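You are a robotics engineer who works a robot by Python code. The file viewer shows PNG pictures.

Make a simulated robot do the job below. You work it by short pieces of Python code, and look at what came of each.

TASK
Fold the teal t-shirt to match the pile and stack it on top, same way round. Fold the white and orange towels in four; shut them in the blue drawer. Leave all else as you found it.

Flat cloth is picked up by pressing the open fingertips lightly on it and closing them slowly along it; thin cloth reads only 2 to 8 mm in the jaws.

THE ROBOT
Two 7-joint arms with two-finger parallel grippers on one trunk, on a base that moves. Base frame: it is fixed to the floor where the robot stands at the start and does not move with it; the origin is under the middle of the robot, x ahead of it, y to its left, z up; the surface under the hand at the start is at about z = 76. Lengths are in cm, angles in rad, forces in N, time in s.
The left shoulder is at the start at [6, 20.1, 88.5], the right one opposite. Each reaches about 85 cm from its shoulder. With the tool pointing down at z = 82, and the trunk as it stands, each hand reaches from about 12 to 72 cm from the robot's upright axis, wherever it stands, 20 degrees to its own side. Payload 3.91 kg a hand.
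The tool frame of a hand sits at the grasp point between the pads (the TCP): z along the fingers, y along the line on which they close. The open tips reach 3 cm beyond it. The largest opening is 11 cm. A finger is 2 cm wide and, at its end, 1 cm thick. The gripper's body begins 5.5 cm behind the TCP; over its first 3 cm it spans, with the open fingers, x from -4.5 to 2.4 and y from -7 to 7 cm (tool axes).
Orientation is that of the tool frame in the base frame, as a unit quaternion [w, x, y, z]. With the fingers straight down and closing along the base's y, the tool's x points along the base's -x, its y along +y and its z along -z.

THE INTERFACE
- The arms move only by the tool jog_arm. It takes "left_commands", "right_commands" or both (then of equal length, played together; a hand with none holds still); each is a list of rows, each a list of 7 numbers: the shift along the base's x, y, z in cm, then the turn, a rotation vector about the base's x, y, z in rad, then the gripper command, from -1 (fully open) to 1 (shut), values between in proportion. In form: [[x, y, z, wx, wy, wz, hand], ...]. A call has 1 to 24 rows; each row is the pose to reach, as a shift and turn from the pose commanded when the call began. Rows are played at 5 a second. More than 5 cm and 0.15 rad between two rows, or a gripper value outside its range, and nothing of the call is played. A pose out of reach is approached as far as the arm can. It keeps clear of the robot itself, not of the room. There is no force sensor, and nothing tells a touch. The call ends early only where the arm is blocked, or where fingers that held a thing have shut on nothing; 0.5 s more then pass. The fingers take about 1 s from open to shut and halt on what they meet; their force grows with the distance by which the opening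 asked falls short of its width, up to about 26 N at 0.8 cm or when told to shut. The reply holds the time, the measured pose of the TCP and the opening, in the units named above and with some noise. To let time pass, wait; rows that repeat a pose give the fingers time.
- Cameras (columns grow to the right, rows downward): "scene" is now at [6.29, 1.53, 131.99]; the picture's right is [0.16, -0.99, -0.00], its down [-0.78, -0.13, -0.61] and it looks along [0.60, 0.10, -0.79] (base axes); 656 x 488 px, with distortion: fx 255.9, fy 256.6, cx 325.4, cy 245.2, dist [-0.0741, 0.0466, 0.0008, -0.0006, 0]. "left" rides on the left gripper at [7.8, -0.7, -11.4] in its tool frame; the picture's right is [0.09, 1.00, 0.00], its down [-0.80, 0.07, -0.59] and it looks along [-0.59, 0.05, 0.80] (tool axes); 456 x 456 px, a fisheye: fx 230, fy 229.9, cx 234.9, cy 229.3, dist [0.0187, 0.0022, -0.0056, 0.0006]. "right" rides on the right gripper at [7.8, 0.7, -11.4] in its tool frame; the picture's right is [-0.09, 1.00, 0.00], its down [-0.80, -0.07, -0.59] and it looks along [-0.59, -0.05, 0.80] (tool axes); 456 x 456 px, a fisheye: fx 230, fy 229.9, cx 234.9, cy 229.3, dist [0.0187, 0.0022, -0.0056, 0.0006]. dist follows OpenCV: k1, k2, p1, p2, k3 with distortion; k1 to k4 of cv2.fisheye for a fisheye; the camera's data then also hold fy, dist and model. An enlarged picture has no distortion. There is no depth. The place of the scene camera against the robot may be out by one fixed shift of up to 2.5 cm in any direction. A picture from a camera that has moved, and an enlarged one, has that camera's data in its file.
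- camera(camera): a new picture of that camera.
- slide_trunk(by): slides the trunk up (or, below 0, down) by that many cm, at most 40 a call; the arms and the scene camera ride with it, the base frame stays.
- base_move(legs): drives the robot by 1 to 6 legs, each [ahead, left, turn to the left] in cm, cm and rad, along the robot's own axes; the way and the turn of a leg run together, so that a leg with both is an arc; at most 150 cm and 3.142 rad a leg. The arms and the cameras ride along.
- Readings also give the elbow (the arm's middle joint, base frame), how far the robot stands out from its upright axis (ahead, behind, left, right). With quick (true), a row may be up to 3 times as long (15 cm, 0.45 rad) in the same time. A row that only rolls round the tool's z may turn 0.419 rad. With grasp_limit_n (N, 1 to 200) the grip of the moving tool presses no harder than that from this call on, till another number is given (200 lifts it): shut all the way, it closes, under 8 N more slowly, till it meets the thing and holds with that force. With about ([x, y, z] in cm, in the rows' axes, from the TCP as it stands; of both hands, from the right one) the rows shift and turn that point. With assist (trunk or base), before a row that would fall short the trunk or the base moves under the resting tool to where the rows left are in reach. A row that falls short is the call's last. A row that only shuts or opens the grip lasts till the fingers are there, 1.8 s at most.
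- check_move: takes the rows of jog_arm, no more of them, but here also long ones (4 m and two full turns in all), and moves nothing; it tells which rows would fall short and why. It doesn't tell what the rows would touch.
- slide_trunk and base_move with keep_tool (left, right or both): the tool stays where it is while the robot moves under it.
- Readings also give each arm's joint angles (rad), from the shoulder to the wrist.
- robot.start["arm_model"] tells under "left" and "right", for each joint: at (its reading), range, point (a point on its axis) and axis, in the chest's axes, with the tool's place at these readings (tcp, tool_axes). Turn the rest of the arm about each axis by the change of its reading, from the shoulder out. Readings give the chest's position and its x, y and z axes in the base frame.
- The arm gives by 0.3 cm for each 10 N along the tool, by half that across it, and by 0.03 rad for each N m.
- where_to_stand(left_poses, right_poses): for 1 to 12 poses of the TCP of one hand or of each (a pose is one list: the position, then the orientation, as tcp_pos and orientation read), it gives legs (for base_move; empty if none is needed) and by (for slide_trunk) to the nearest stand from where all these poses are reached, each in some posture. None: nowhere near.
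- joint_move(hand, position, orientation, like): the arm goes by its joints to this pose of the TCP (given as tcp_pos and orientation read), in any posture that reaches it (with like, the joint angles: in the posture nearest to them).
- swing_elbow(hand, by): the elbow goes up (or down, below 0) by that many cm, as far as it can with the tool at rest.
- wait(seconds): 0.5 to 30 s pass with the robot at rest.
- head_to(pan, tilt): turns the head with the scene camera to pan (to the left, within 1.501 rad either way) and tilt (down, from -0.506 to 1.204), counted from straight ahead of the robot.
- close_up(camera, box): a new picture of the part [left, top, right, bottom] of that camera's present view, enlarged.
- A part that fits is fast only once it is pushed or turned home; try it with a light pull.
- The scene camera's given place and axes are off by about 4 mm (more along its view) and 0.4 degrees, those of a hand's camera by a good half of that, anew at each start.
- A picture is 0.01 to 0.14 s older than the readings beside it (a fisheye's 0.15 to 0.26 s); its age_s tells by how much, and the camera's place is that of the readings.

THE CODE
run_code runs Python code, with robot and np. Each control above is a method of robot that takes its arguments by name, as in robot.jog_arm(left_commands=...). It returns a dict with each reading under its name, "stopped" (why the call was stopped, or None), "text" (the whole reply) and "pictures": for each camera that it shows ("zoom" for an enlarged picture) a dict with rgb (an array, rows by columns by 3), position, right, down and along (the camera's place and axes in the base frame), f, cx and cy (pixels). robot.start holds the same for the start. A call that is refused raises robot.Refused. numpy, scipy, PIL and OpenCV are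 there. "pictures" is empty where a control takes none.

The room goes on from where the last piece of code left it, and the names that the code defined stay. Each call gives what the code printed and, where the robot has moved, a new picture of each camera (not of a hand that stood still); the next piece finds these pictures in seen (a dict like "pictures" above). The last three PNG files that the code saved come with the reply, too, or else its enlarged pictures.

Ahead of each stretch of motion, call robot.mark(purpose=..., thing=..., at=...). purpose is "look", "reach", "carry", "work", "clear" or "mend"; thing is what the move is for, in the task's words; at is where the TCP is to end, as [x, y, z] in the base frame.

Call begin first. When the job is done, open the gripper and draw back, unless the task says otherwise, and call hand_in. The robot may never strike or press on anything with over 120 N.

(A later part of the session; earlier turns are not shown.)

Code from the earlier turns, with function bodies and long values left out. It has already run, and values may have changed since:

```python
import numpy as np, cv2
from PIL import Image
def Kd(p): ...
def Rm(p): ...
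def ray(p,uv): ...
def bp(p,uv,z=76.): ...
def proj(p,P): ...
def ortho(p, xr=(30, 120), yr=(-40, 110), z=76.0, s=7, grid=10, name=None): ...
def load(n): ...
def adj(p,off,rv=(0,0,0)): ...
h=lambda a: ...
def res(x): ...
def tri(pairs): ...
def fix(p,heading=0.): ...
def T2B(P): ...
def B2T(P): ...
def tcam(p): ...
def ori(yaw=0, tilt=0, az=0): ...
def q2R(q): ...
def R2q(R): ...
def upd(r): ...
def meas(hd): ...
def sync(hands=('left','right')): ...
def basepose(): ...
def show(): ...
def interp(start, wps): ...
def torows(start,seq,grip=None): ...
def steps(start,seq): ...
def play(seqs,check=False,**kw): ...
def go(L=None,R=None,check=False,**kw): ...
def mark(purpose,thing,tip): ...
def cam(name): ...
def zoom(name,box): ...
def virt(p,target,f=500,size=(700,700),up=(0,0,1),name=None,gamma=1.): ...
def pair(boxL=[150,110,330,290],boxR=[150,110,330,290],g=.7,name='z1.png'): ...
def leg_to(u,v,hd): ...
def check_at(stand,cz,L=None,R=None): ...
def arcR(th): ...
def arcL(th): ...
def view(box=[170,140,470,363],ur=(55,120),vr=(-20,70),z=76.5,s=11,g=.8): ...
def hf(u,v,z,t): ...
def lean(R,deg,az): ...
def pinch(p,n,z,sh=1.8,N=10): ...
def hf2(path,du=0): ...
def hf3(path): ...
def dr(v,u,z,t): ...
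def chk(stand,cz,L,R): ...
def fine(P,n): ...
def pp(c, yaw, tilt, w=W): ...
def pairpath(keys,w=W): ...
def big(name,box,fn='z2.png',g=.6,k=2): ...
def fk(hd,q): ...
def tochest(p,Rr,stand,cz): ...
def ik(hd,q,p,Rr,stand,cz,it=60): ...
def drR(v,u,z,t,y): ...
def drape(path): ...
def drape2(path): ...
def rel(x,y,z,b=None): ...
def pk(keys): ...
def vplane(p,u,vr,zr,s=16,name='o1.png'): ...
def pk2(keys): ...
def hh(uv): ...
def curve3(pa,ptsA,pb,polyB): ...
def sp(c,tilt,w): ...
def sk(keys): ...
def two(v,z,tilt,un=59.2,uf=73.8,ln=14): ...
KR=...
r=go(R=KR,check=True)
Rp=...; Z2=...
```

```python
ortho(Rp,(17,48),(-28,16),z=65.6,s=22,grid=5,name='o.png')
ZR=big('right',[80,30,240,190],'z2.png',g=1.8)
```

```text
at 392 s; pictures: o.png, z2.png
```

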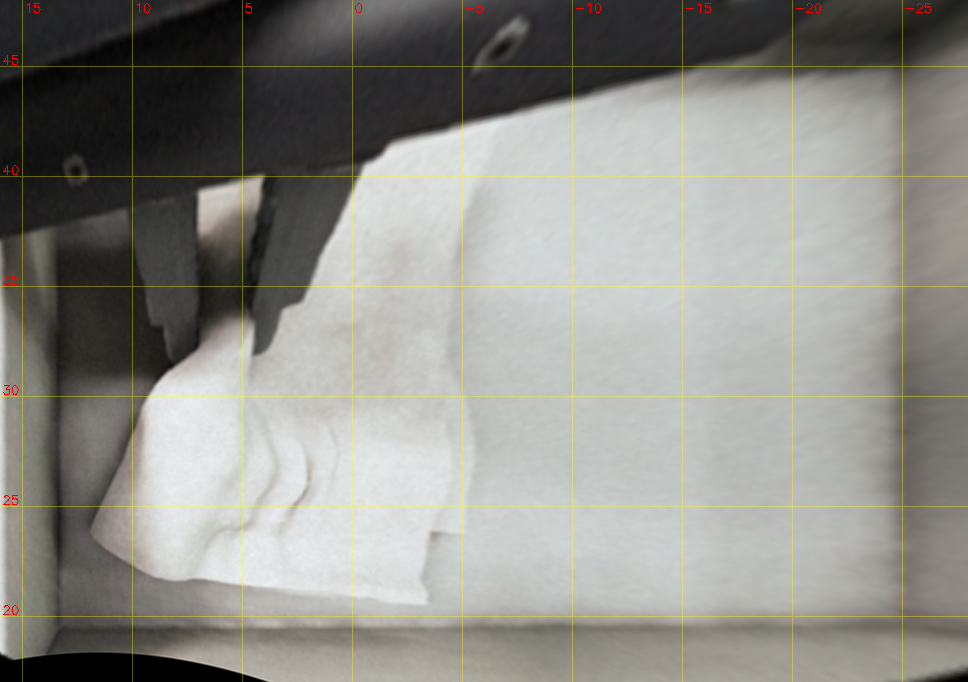

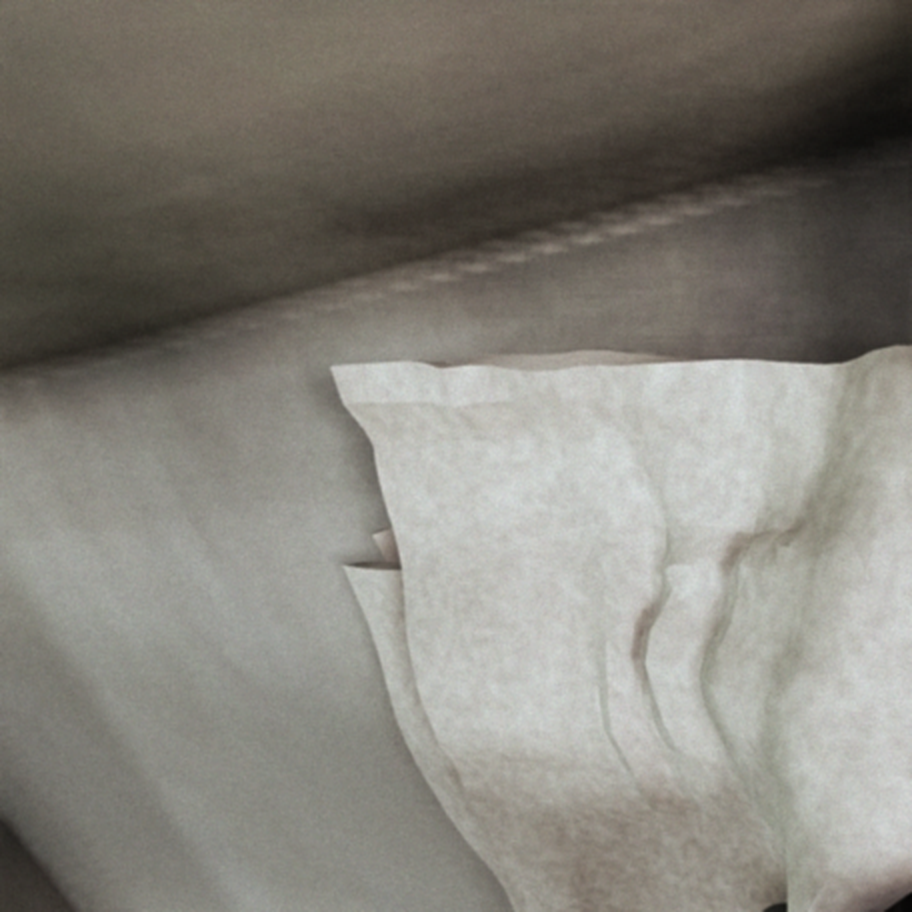

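```python
KR=[(3,[31.8,7.0,67.5],None,4.6),(4,None,None,4.6),(7,[31.8,7.9,71.5],None,4.6),(10,[31.8,8.2,77],ori(0,10,-90),4.8),(14,[34,2,85],ori(0,4,-90),5.4)]
r=go(R=KR,check=True)
if 'every row' in r['text']:
    mark('clear','white towel',(34,2,85))
    go(R=KR); show()
    Rp=cam('right'); Image.fromarray(Rp['rgb']).resize((912,912),Image.LANCZOS).save('r.png')
    Z2=big('scene',[320,235,460,345],'z1.png',g=1.5)
    ortho(Rp,(17,48),(-28,16),z=66,s=22,grid=5,name='o.png')
```

```text
right rows 14 max step 3.32 0.029
every row is in reach
left tip [51.8  32.2  92.09] err [-0.2   0.2   0.09] rot err 0.005 open 5.43 q [0.105, 0.796, 0.517, 1.686, 2.171, -0.948, -2.215] elbow [ 30.  52. 131.]
right tip [33.8   2.14 85.1 ] err [-0.2   0.14  0.1 ] rot err 0.003 open 5.28 q [-0.534, 0.674, -0.552, 2.276, -0.284, 0.312, 0.349] elbow [ 25.   3. 138.]
base [ 0.48 21.26 -0.  ] chest z 109.95 t 395.8 stopped None
at 396 s; pictures: scene, right, r.png, z1.png, o.png
```

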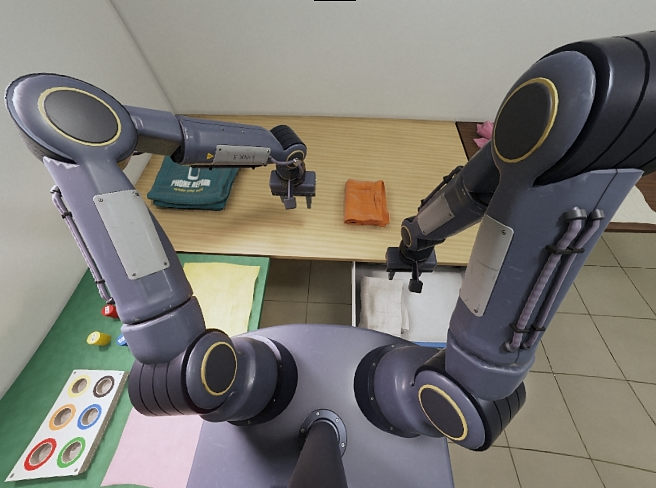

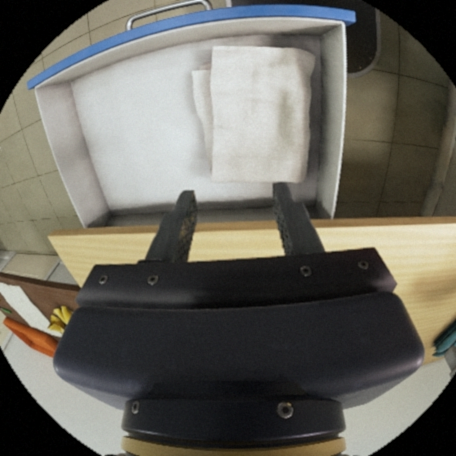

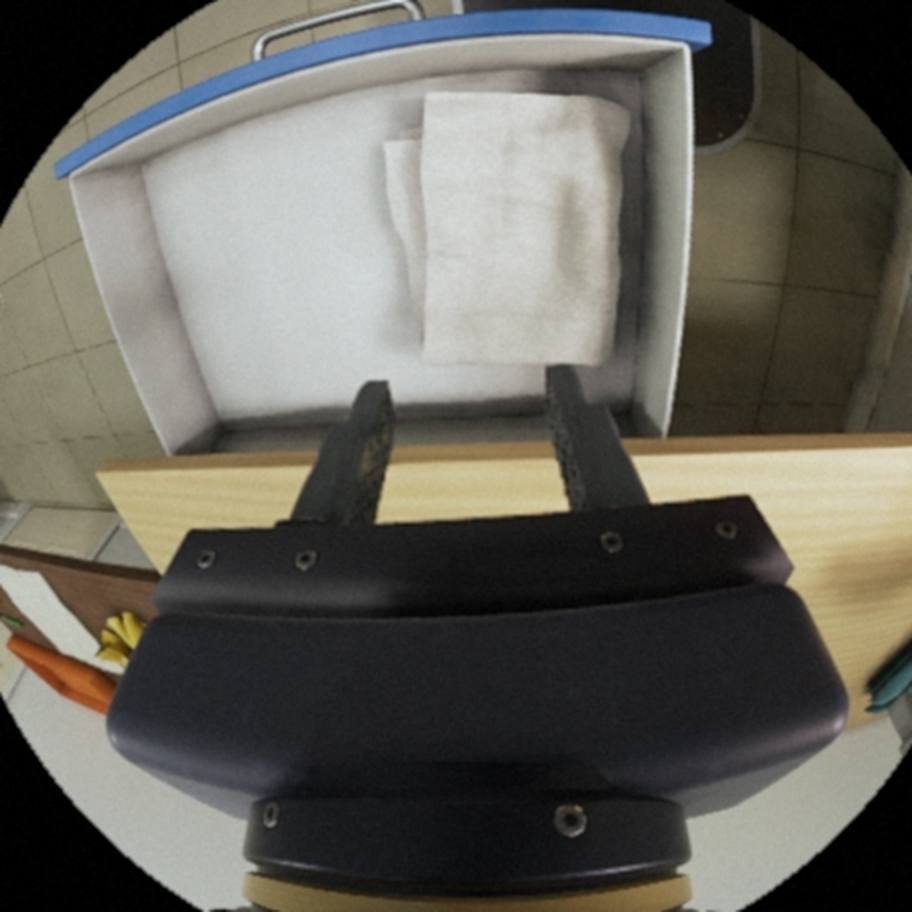

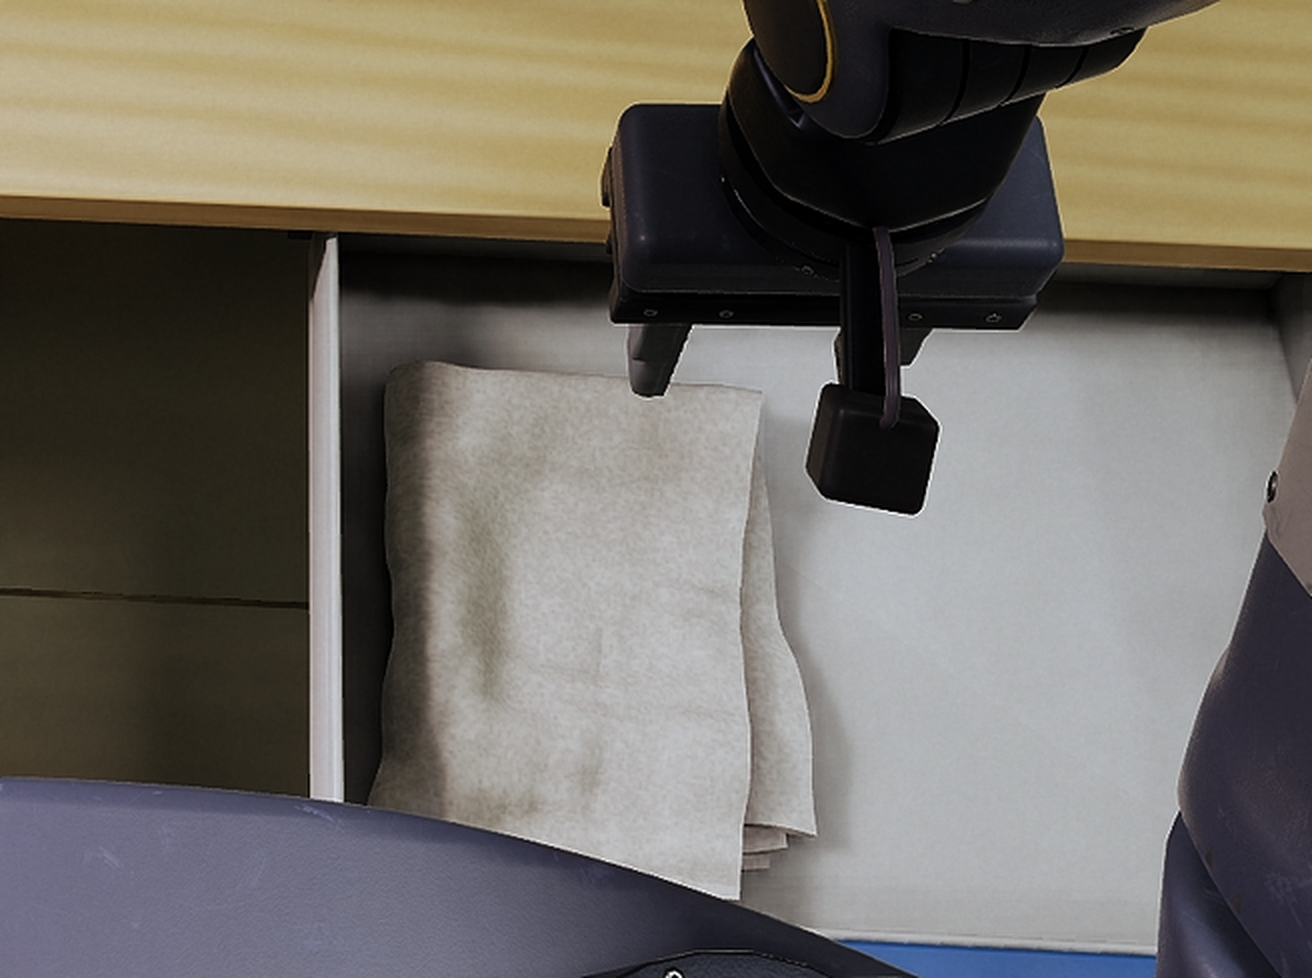

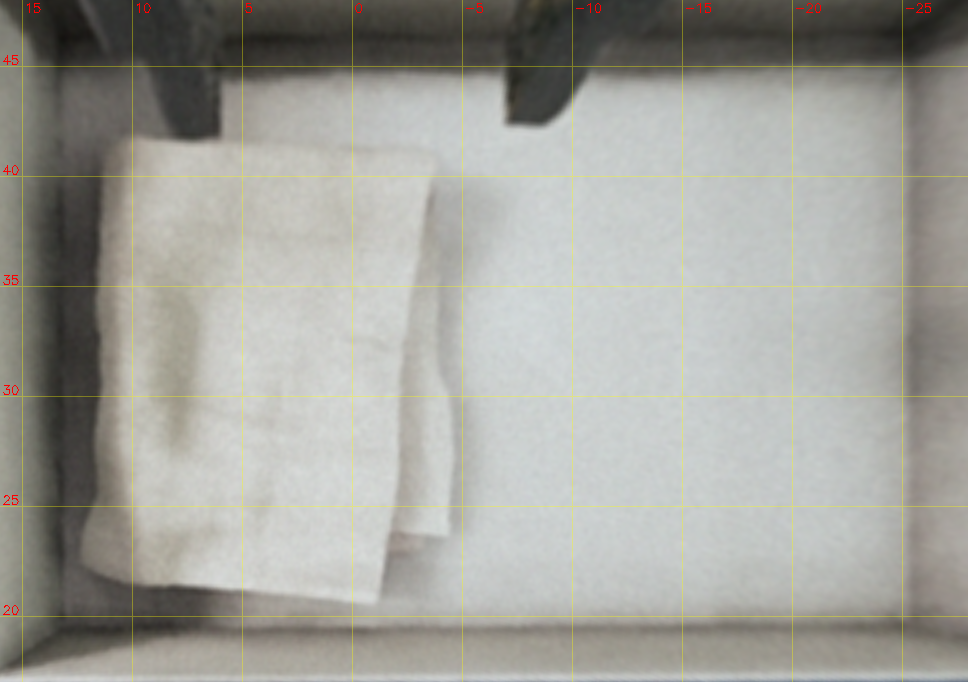

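```python
KR=[(5,[48,6,86],ori(0,5,-90),6),(12,[66.2,15.2,83],ori(0,7,-90),6.2)]
r=go(R=KR+[(15,[66.2,15.2,76.4],None,None)],check=True)
if 'every row' in r['text']:
    mark('reach','orange towel',(66.2,15.2,76.4))
    go(R=KR); show()
    ortho(cam('right'),(52,80),(-2,25),z=77.3,s=28,grid=5,name='o.png')
```

```text
right rows 15 max step 3.89 0.005
every row is in reach
left tip [51.81 32.24 92.09] err [-0.19  0.24  0.09] rot err 0.005 open 5.43 q [0.105, 0.794, 0.517, 1.689, 2.169, -0.948, -2.213] elbow [ 30.  52. 131.]
right tip [65.96 15.33 83.15] err [-0.24  0.13  0.15] rot err 0.009 open 6.09 q [-0.337, 1.422, -0.332, 0.642, -0.129, 1.216, 0.316] elbow [ 38.  10. 118.]
base [ 0.48 21.26 -0.  ] chest z 109.95 t 399.3 stopped None
at 399 s; pictures: scene, right, o.png
```

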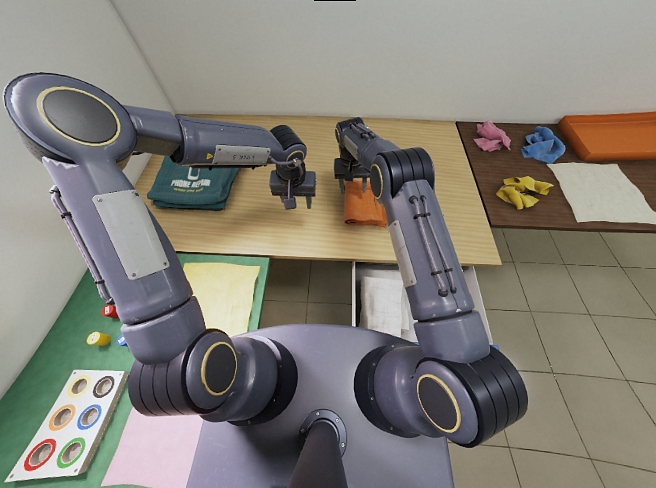

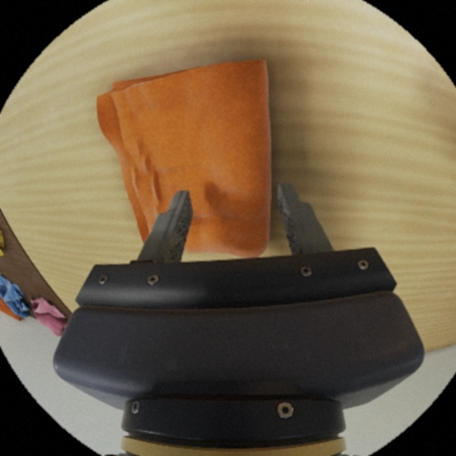

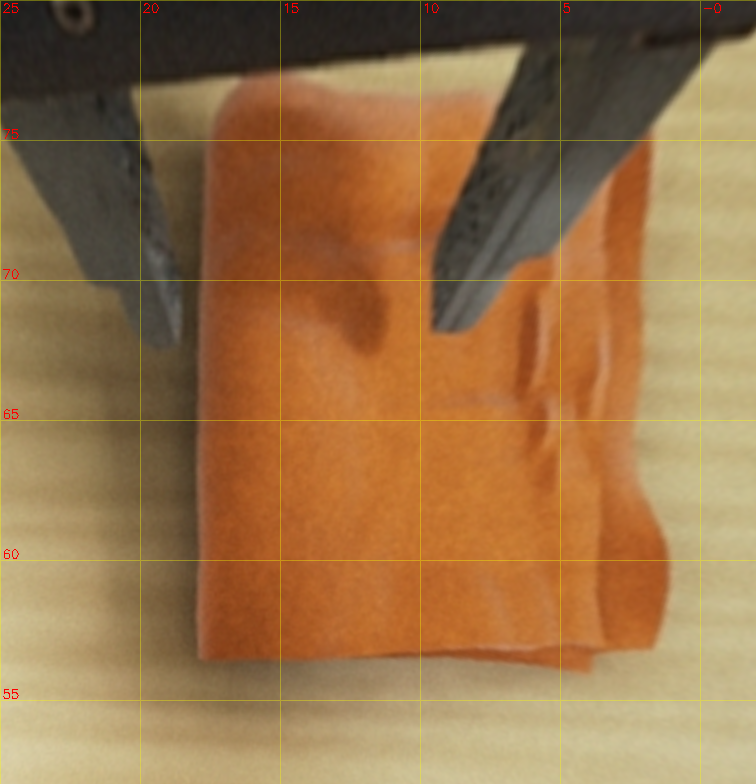

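```python
p=np.array([65.8,15.4]); n=np.array([0,-1.])
go(R=[(3,[*p,79],None,None),(6,[*p,76.4],None,None)]); show()
mark('carry','orange towel',(31.2,-10,67.5))
KR=[(10,[*(p+n*2.0),76.3],None,2.2),(12,[*(p+n*2.3),76.3],None,1.0),(13,None,None,0),(14,None,None,0),(18,[65.6,10.3,82],ori(0,3,-90),0),(23,[64,6,91],ori(0),0)]
go(R=KR); show()
ZR=big('right',[110,30,350,270],'z2.png',g=.8)
Z2=big('scene',[330,140,450,240],'z1.png',g=.8)
```

```text
left tip [51.78 32.25 92.1 ] err [-0.22  0.25  0.1 ] rot err 0.005 open 5.43 q [0.105, 0.796, 0.517, 1.688, 2.169, -0.948, -2.213] elbow [ 30.  52. 131.]
right tip [65.59 15.54 76.83] err [-0.21  0.14  0.43] rot err 0.004 open 6.09 q [-0.304, 1.543, -0.332, 0.593, -0.133, 1.143, 0.335] elbow [ 39.  11. 114.]
base [ 0.48 21.26 -0.  ] chest z 109.96 t 401.0 stopped None
left tip [51.81 32.2  92.09] err [-0.19  0.2   0.09] rot err 0.005 open 5.43 q [0.105, 0.794, 0.517, 1.689, 2.171, -0.948, -2.213] elbow [ 30.  52. 131.]
right tip [63.74  6.05 91.1 ] err [-0.26  0.05  0.1 ] rot err 0.010 open 1.05 q [-0.225, 1.073, -0.281, 0.963, -0.106, 1.159, 0.129] elbow [ 35.   2. 127.]
base [ 0.48 21.26 -0.  ] chest z 109.94 t 406.1 stopped None
at 407 s; pictures: scene, right, z2.png, z1.png
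```

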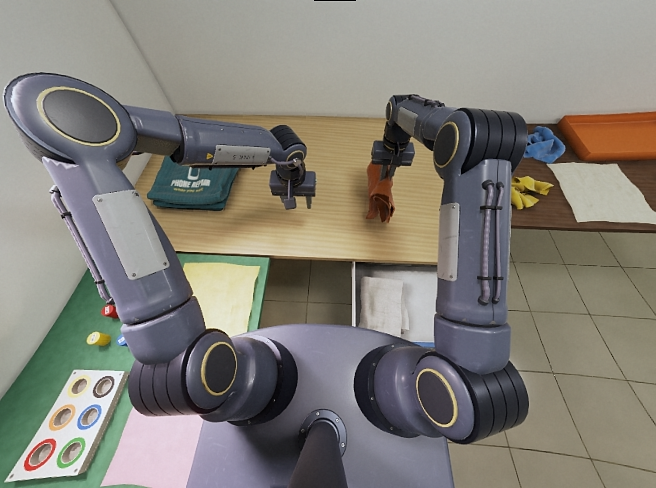

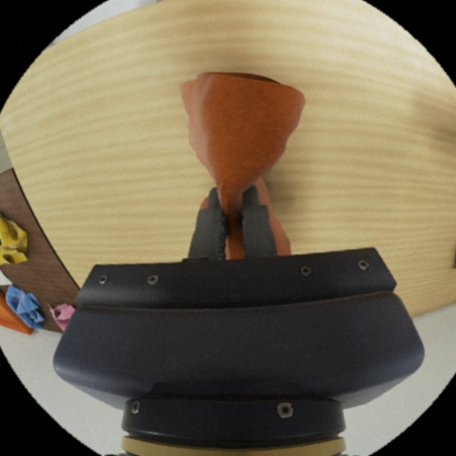

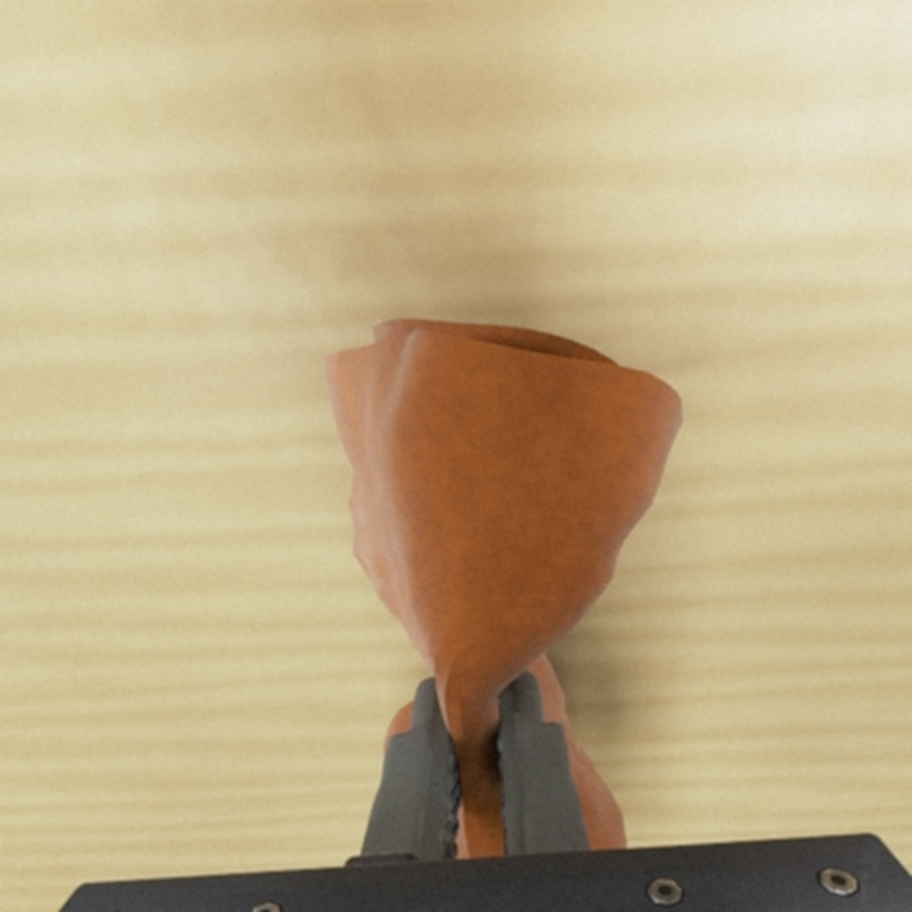

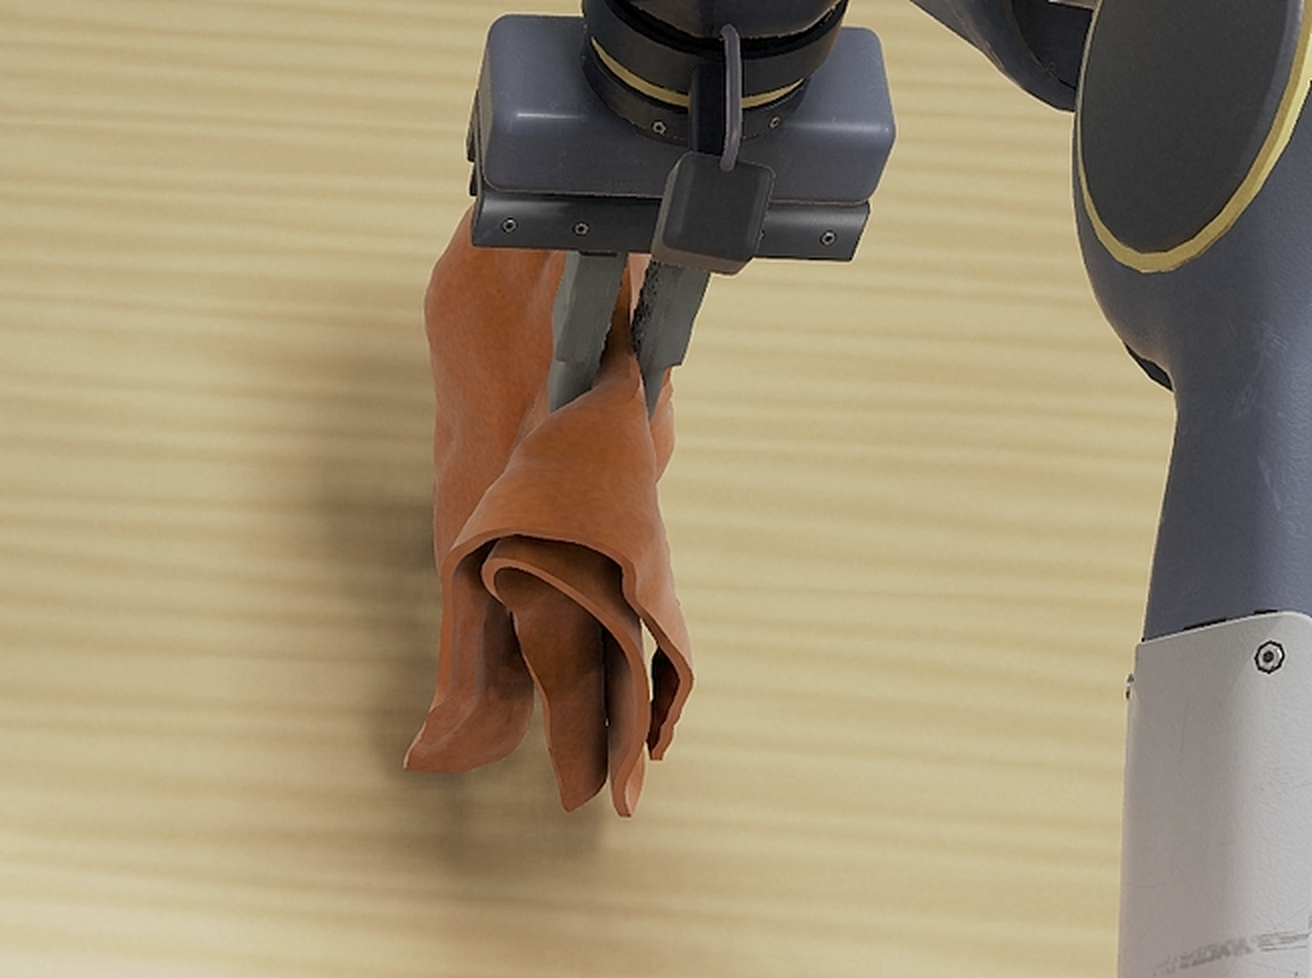

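```python
pair([20,150,200,330],None,g=.8,name='z3.png')
U=31.6
KR=[(6,[50,-6,92],ori(0),0),(14,[U,-19,89],ori(0),0),(18,[U,-21,81],ori(0),0),(21,[U,-24.8,77.8],ori(0),0),(24,[U,-22,75.9],ori(0,6,-90),0),(28,[U,-17,73.8],ori(0,16,-90),0),(32,[U,-12.3,70.3],ori(0,27,-90),0),(36,[U,-9.3,67.6],ori(0,35,-90),0)]
r=go(R=KR,check=True)
if 'every row' in r['text']:
    go(R=KR[:2]); show()
    Rp=cam('right'); Image.fromarray(Rp['rgb']).resize((912,912),Image.LANCZOS).save('r.png')
    Z2=big('scene',[400,225,540,345],'z1.png',g=.9)
```

```text
right rows 36 max step 3.62 0.048
every row is in reach
left tip [51.8  32.13 92.1 ] err [-0.2   0.13  0.1 ] rot err 0.005 open 5.43 q [0.105, 0.798, 0.517, 1.684, 2.171, -0.948, -2.215] elbow [ 31.  52. 131.]
right tip [ 31.4  -18.99  89.15] err [-0.2   0.01  0.15] rot err 0.006 open 1.05 q [0.248, 0.316, -0.449, 2.096, -0.26, 0.559, -0.456] elbow [ 17. -12. 139.]
base [ 0.48 21.26 -0.  ] chest z 109.95 t 411.2 stopped None
at 412 s; pictures: scene, right, z3.png, r.png, z1.png
```

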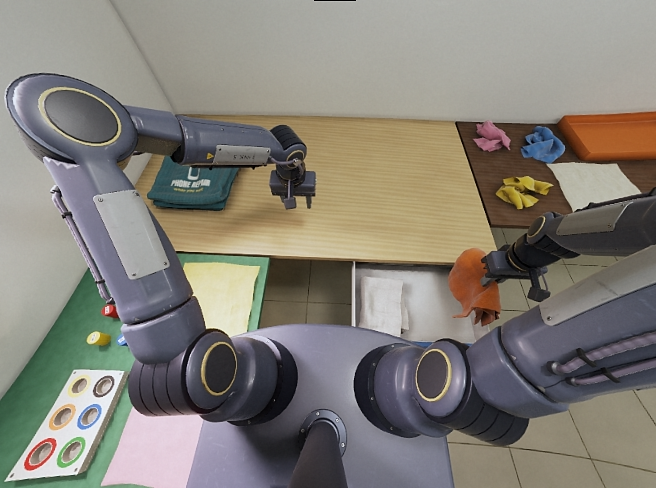

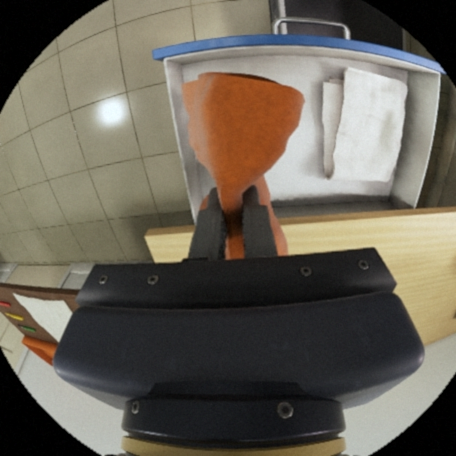

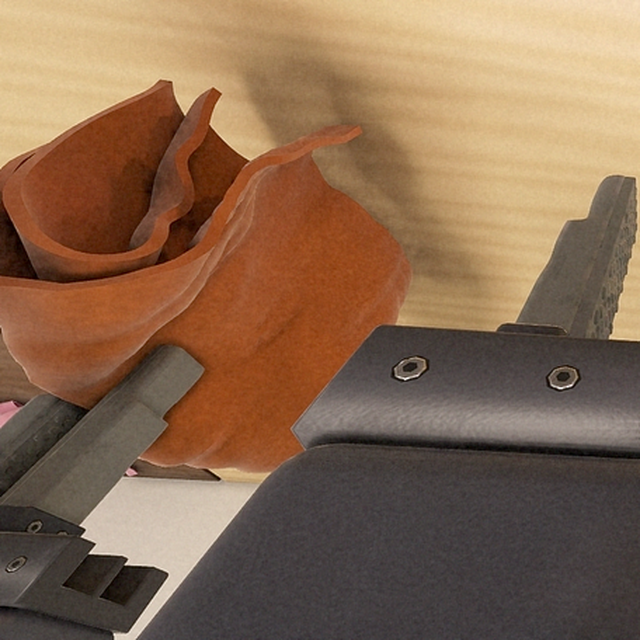

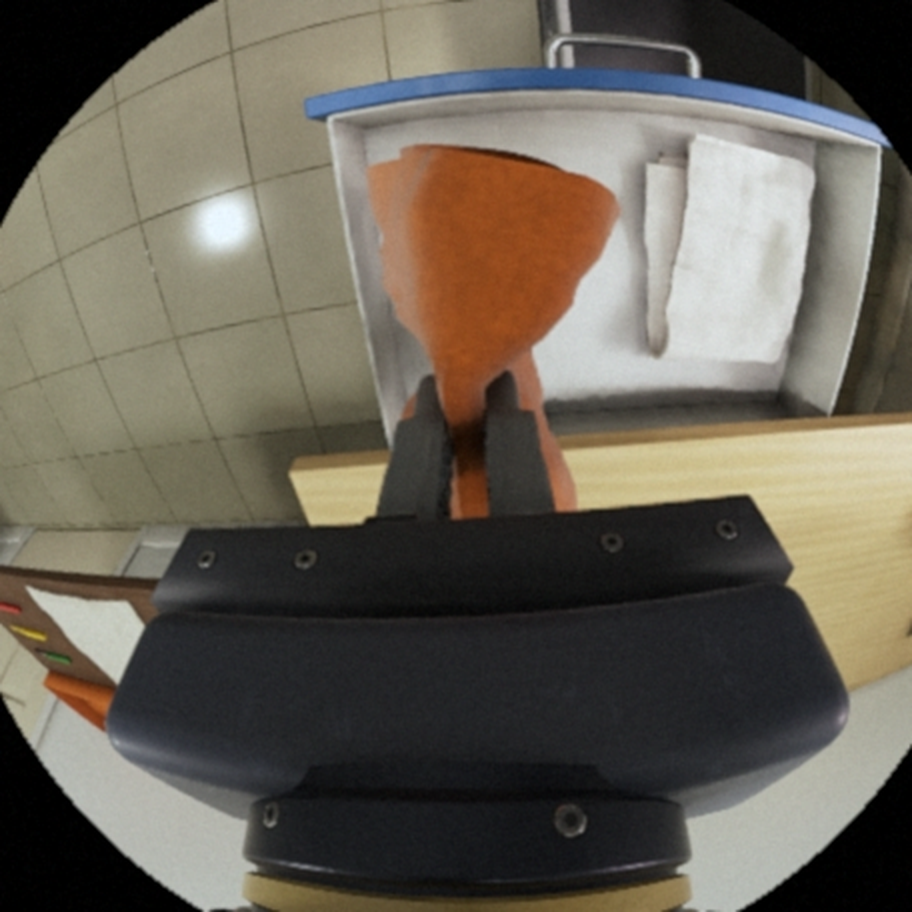

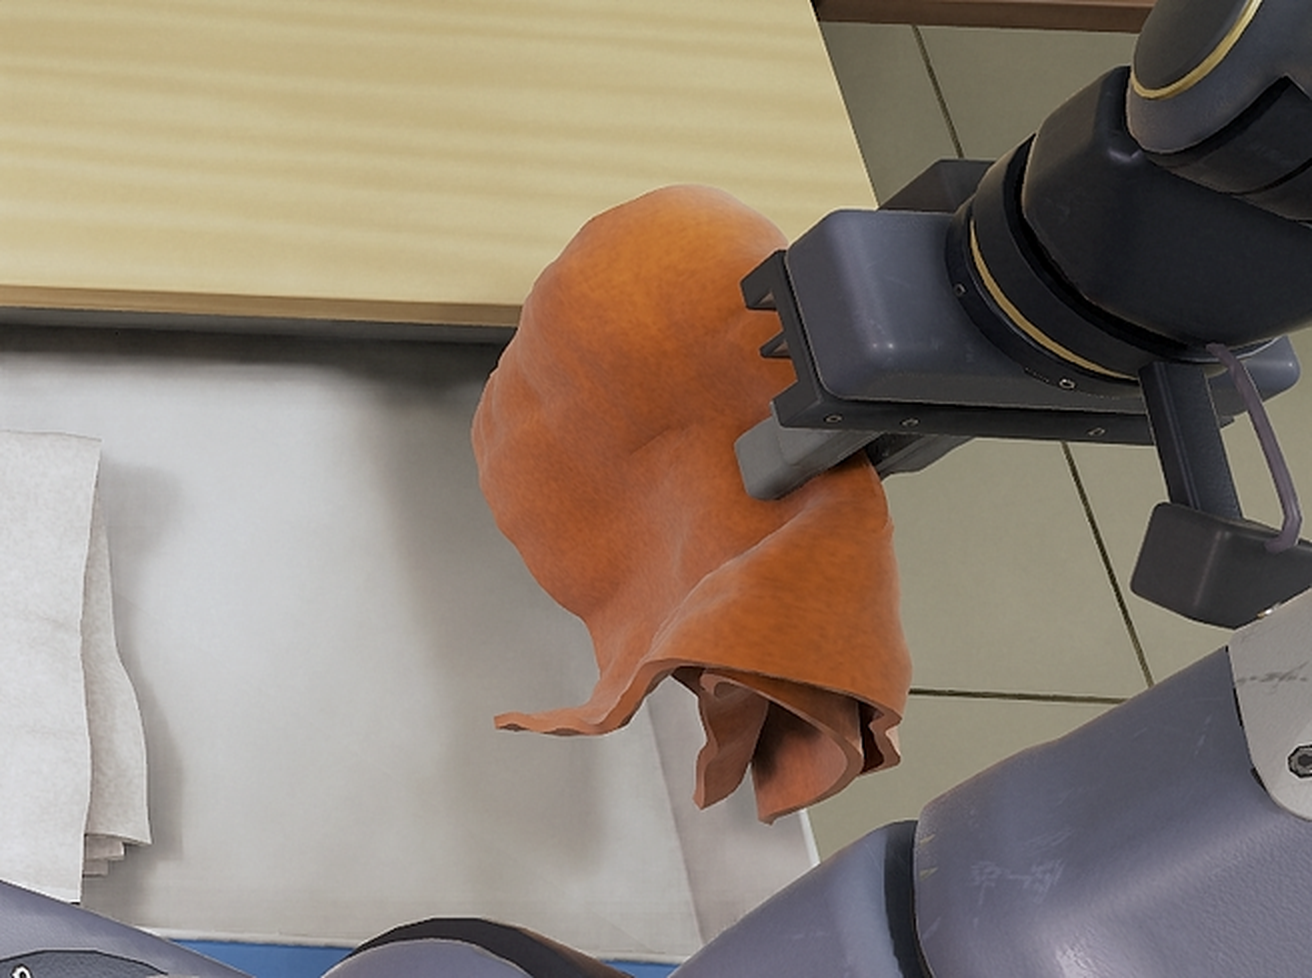

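```python
U=31.4
KR=[(4,[U,-29,89],ori(0),0),(7,[U,-33,85.5],ori(0),0),(10,[U,-32.5,80.5],ori(0,4,-90),0),(14,[U,-27,78.5],ori(0,12,-90),0),(18,[U,-21,76],ori(0,22,-90),0),(22,[U,-16.5,72],ori(0,30,-90),0),(26,[U,-12.5,68.8],ori(0,35,-90),0),(30,[U,-9.7,67.5],ori(0,35,-90),0)]
r=go(R=KR,check=True)
if 'every row' in r['text']:
    go(R=KR); show()
    Rp=cam('right'); Image.fromarray(Rp['rgb']).resize((912,912),Image.LANCZOS).save('r.png')
    ortho(Rp,(17,48),(-28,16),z=65.6,s=22,grid=5,name='o.png')
    Z2=big('scene',[350,240,490,350],'z1.png',g=.9)
```

```text
right rows 30 max step 3.02 0.044
every row is in reach
left tip [51.8  32.23 92.08] err [-0.2   0.23  0.08] rot err 0.005 open 5.43 q [0.105, 0.794, 0.517, 1.686, 2.171, -0.949, -2.215] elbow [ 30.  52. 131.]
right tip [31.21 -9.6  67.62] err [-0.19  0.1   0.12] rot err 0.005 open 0.99 q [-0.618, 1.693, -0.759, 2.051, 0.634, -0.084, -0.122] elbow [ 34.  21. 113.]
base [ 0.48 21.26 -0.  ] chest z 109.87 t 421.5 stopped None
at 422 s; pictures: scene, right, r.png, o.png, z1.png
```

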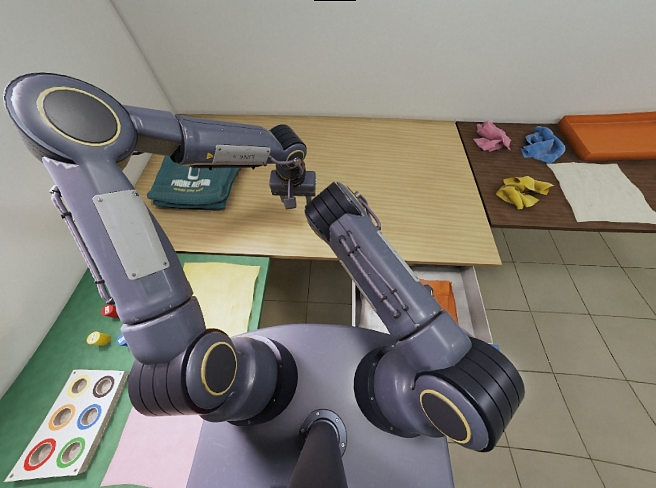

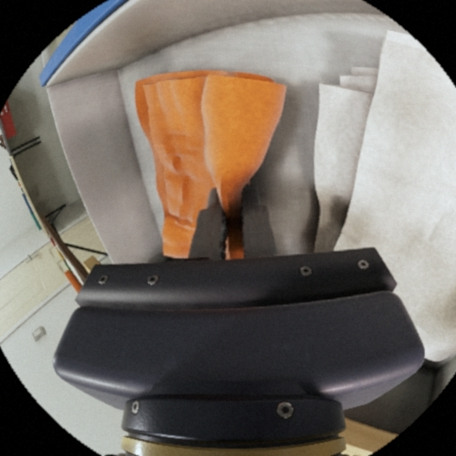

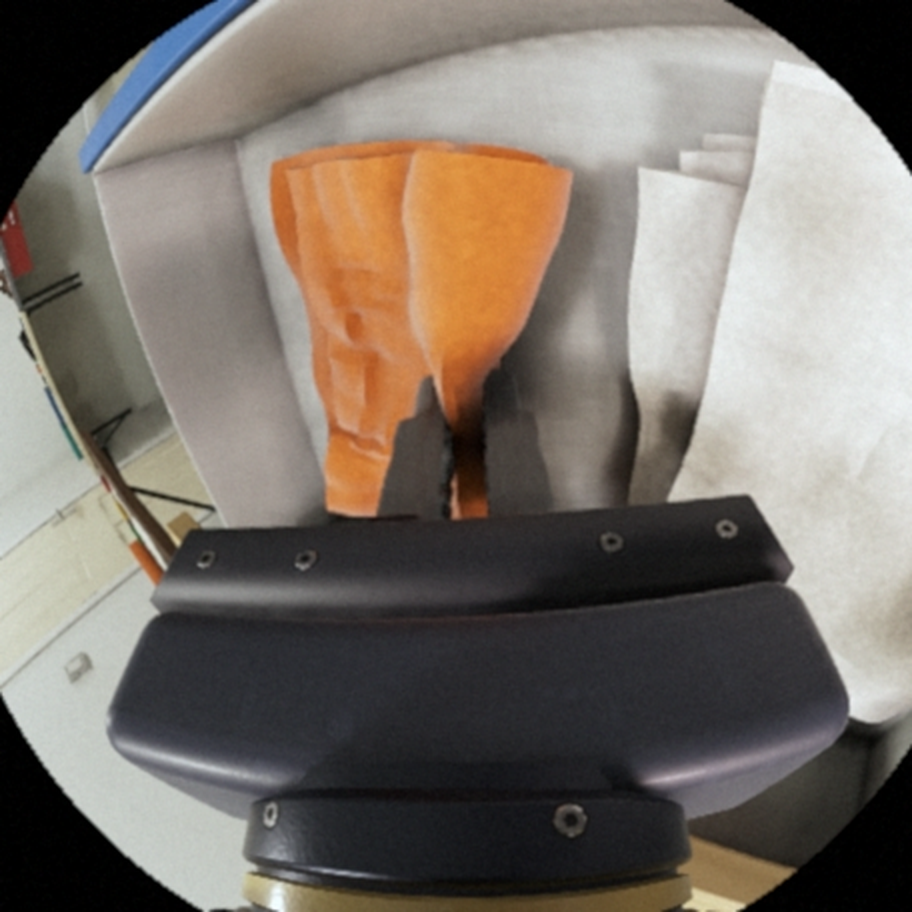

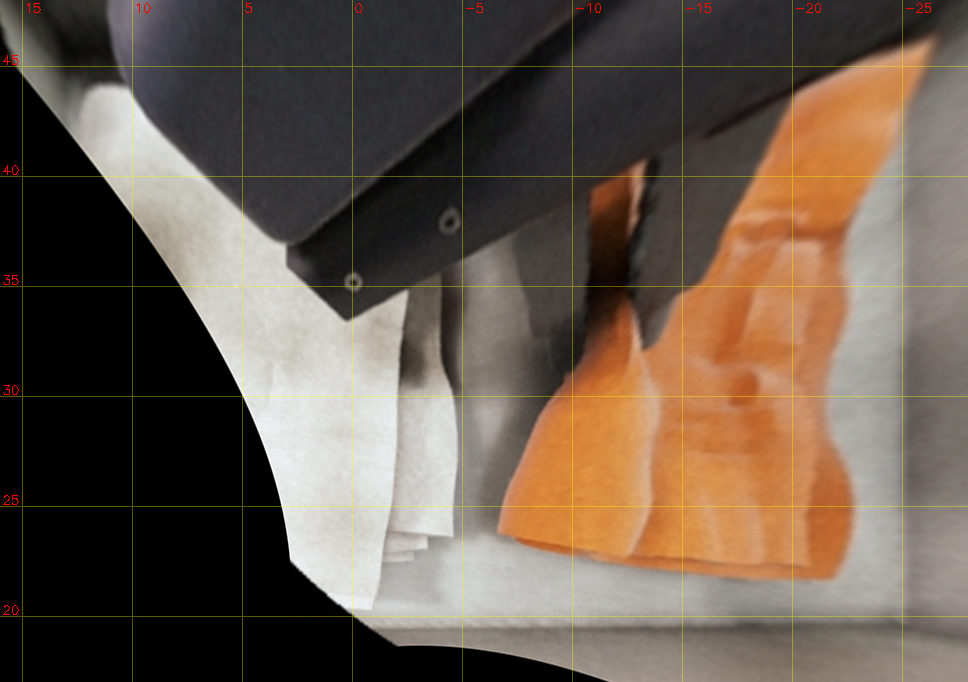

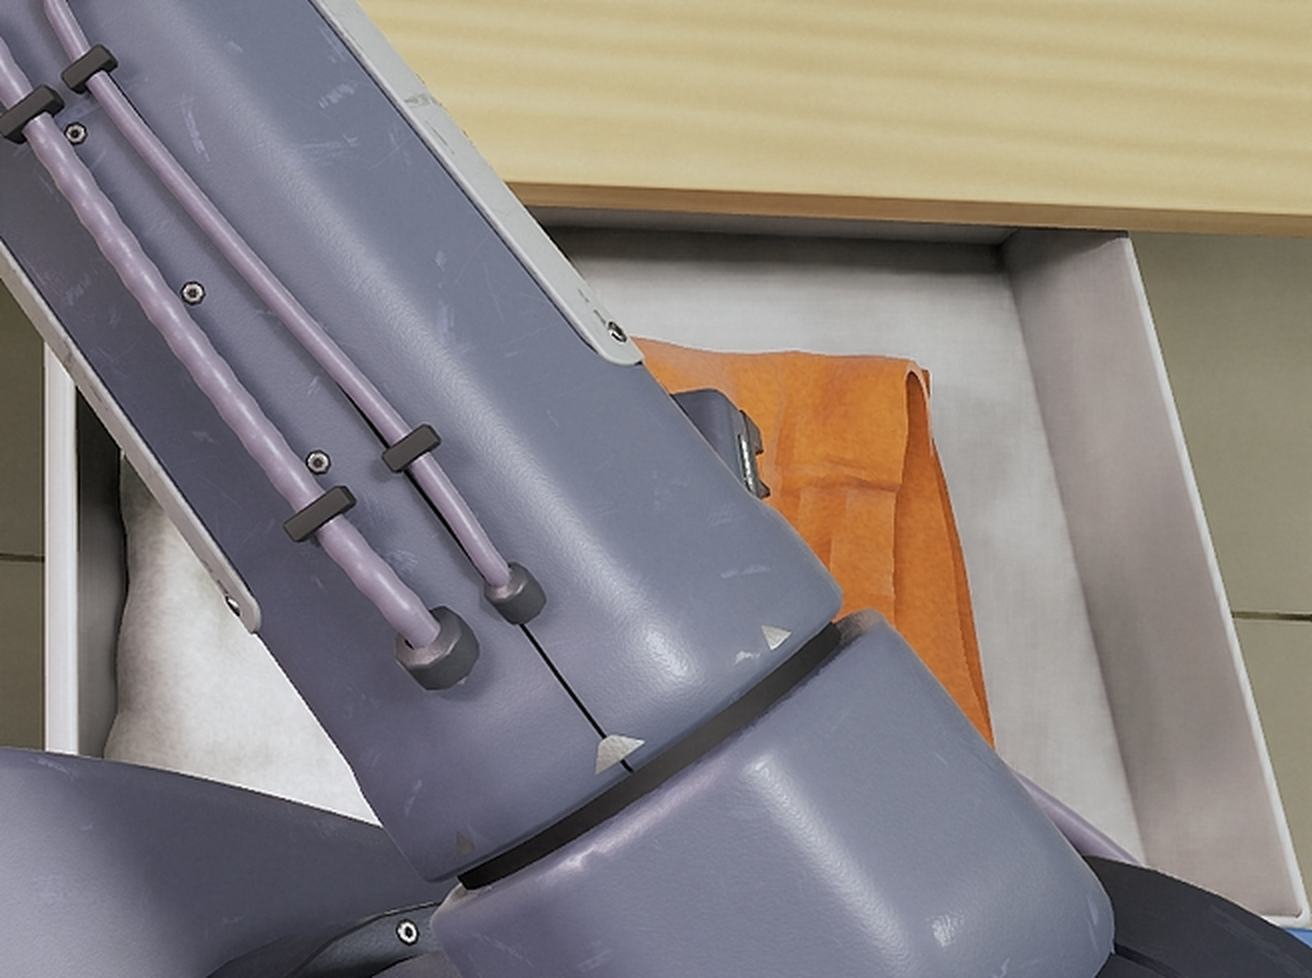

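```python
KR=[(3,[U,-9.5,67.6],None,4.2),(4,None,None,4.2),(7,[U,-7.0,70.6],None,4.2),(10,[U,-5.5,75],ori(0,28,-90),4.2),(16,[29,-13,83],ori(25,8,-40),4.2)]
r=go(R=KR,check=True)
if 'every row' in r['text']:
    mark('clear','orange towel',(29,-13,83))
    go(R=KR); show()
    Rp=cam('right'); Image.fromarray(Rp['rgb']).resize((912,912),Image.LANCZOS).save('r.png')
    ortho(Rp,(17,48),(-28,16),z=66,s=22,grid=5,name='o.png')
    Z2=big('scene',[345,245,495,357],'z1.png',g=.9)
```

```text
right rows 16 max step 2.83 0.097
every row is in reach
left tip [51.85 32.2  92.07] err [-0.15  0.2   0.07] rot err 0.005 open 5.43 q [0.105, 0.796, 0.517, 1.684, 2.171, -0.949, -2.217] elbow [ 30.  52. 131.]
right tip [ 28.91 -12.96  83.17] err [-0.09  0.04  0.17] rot err 0.005 open 4.2 q [-0.017, 0.525, -0.674, 2.396, -0.216, -0.007, -0.773] elbow [ 23.  -8. 138.]
base [ 0.48 21.26 -0.  ] chest z 109.87 t 425.7 stopped None
at 426 s; pictures: scene, right, r.png, o.png, z1.png
```

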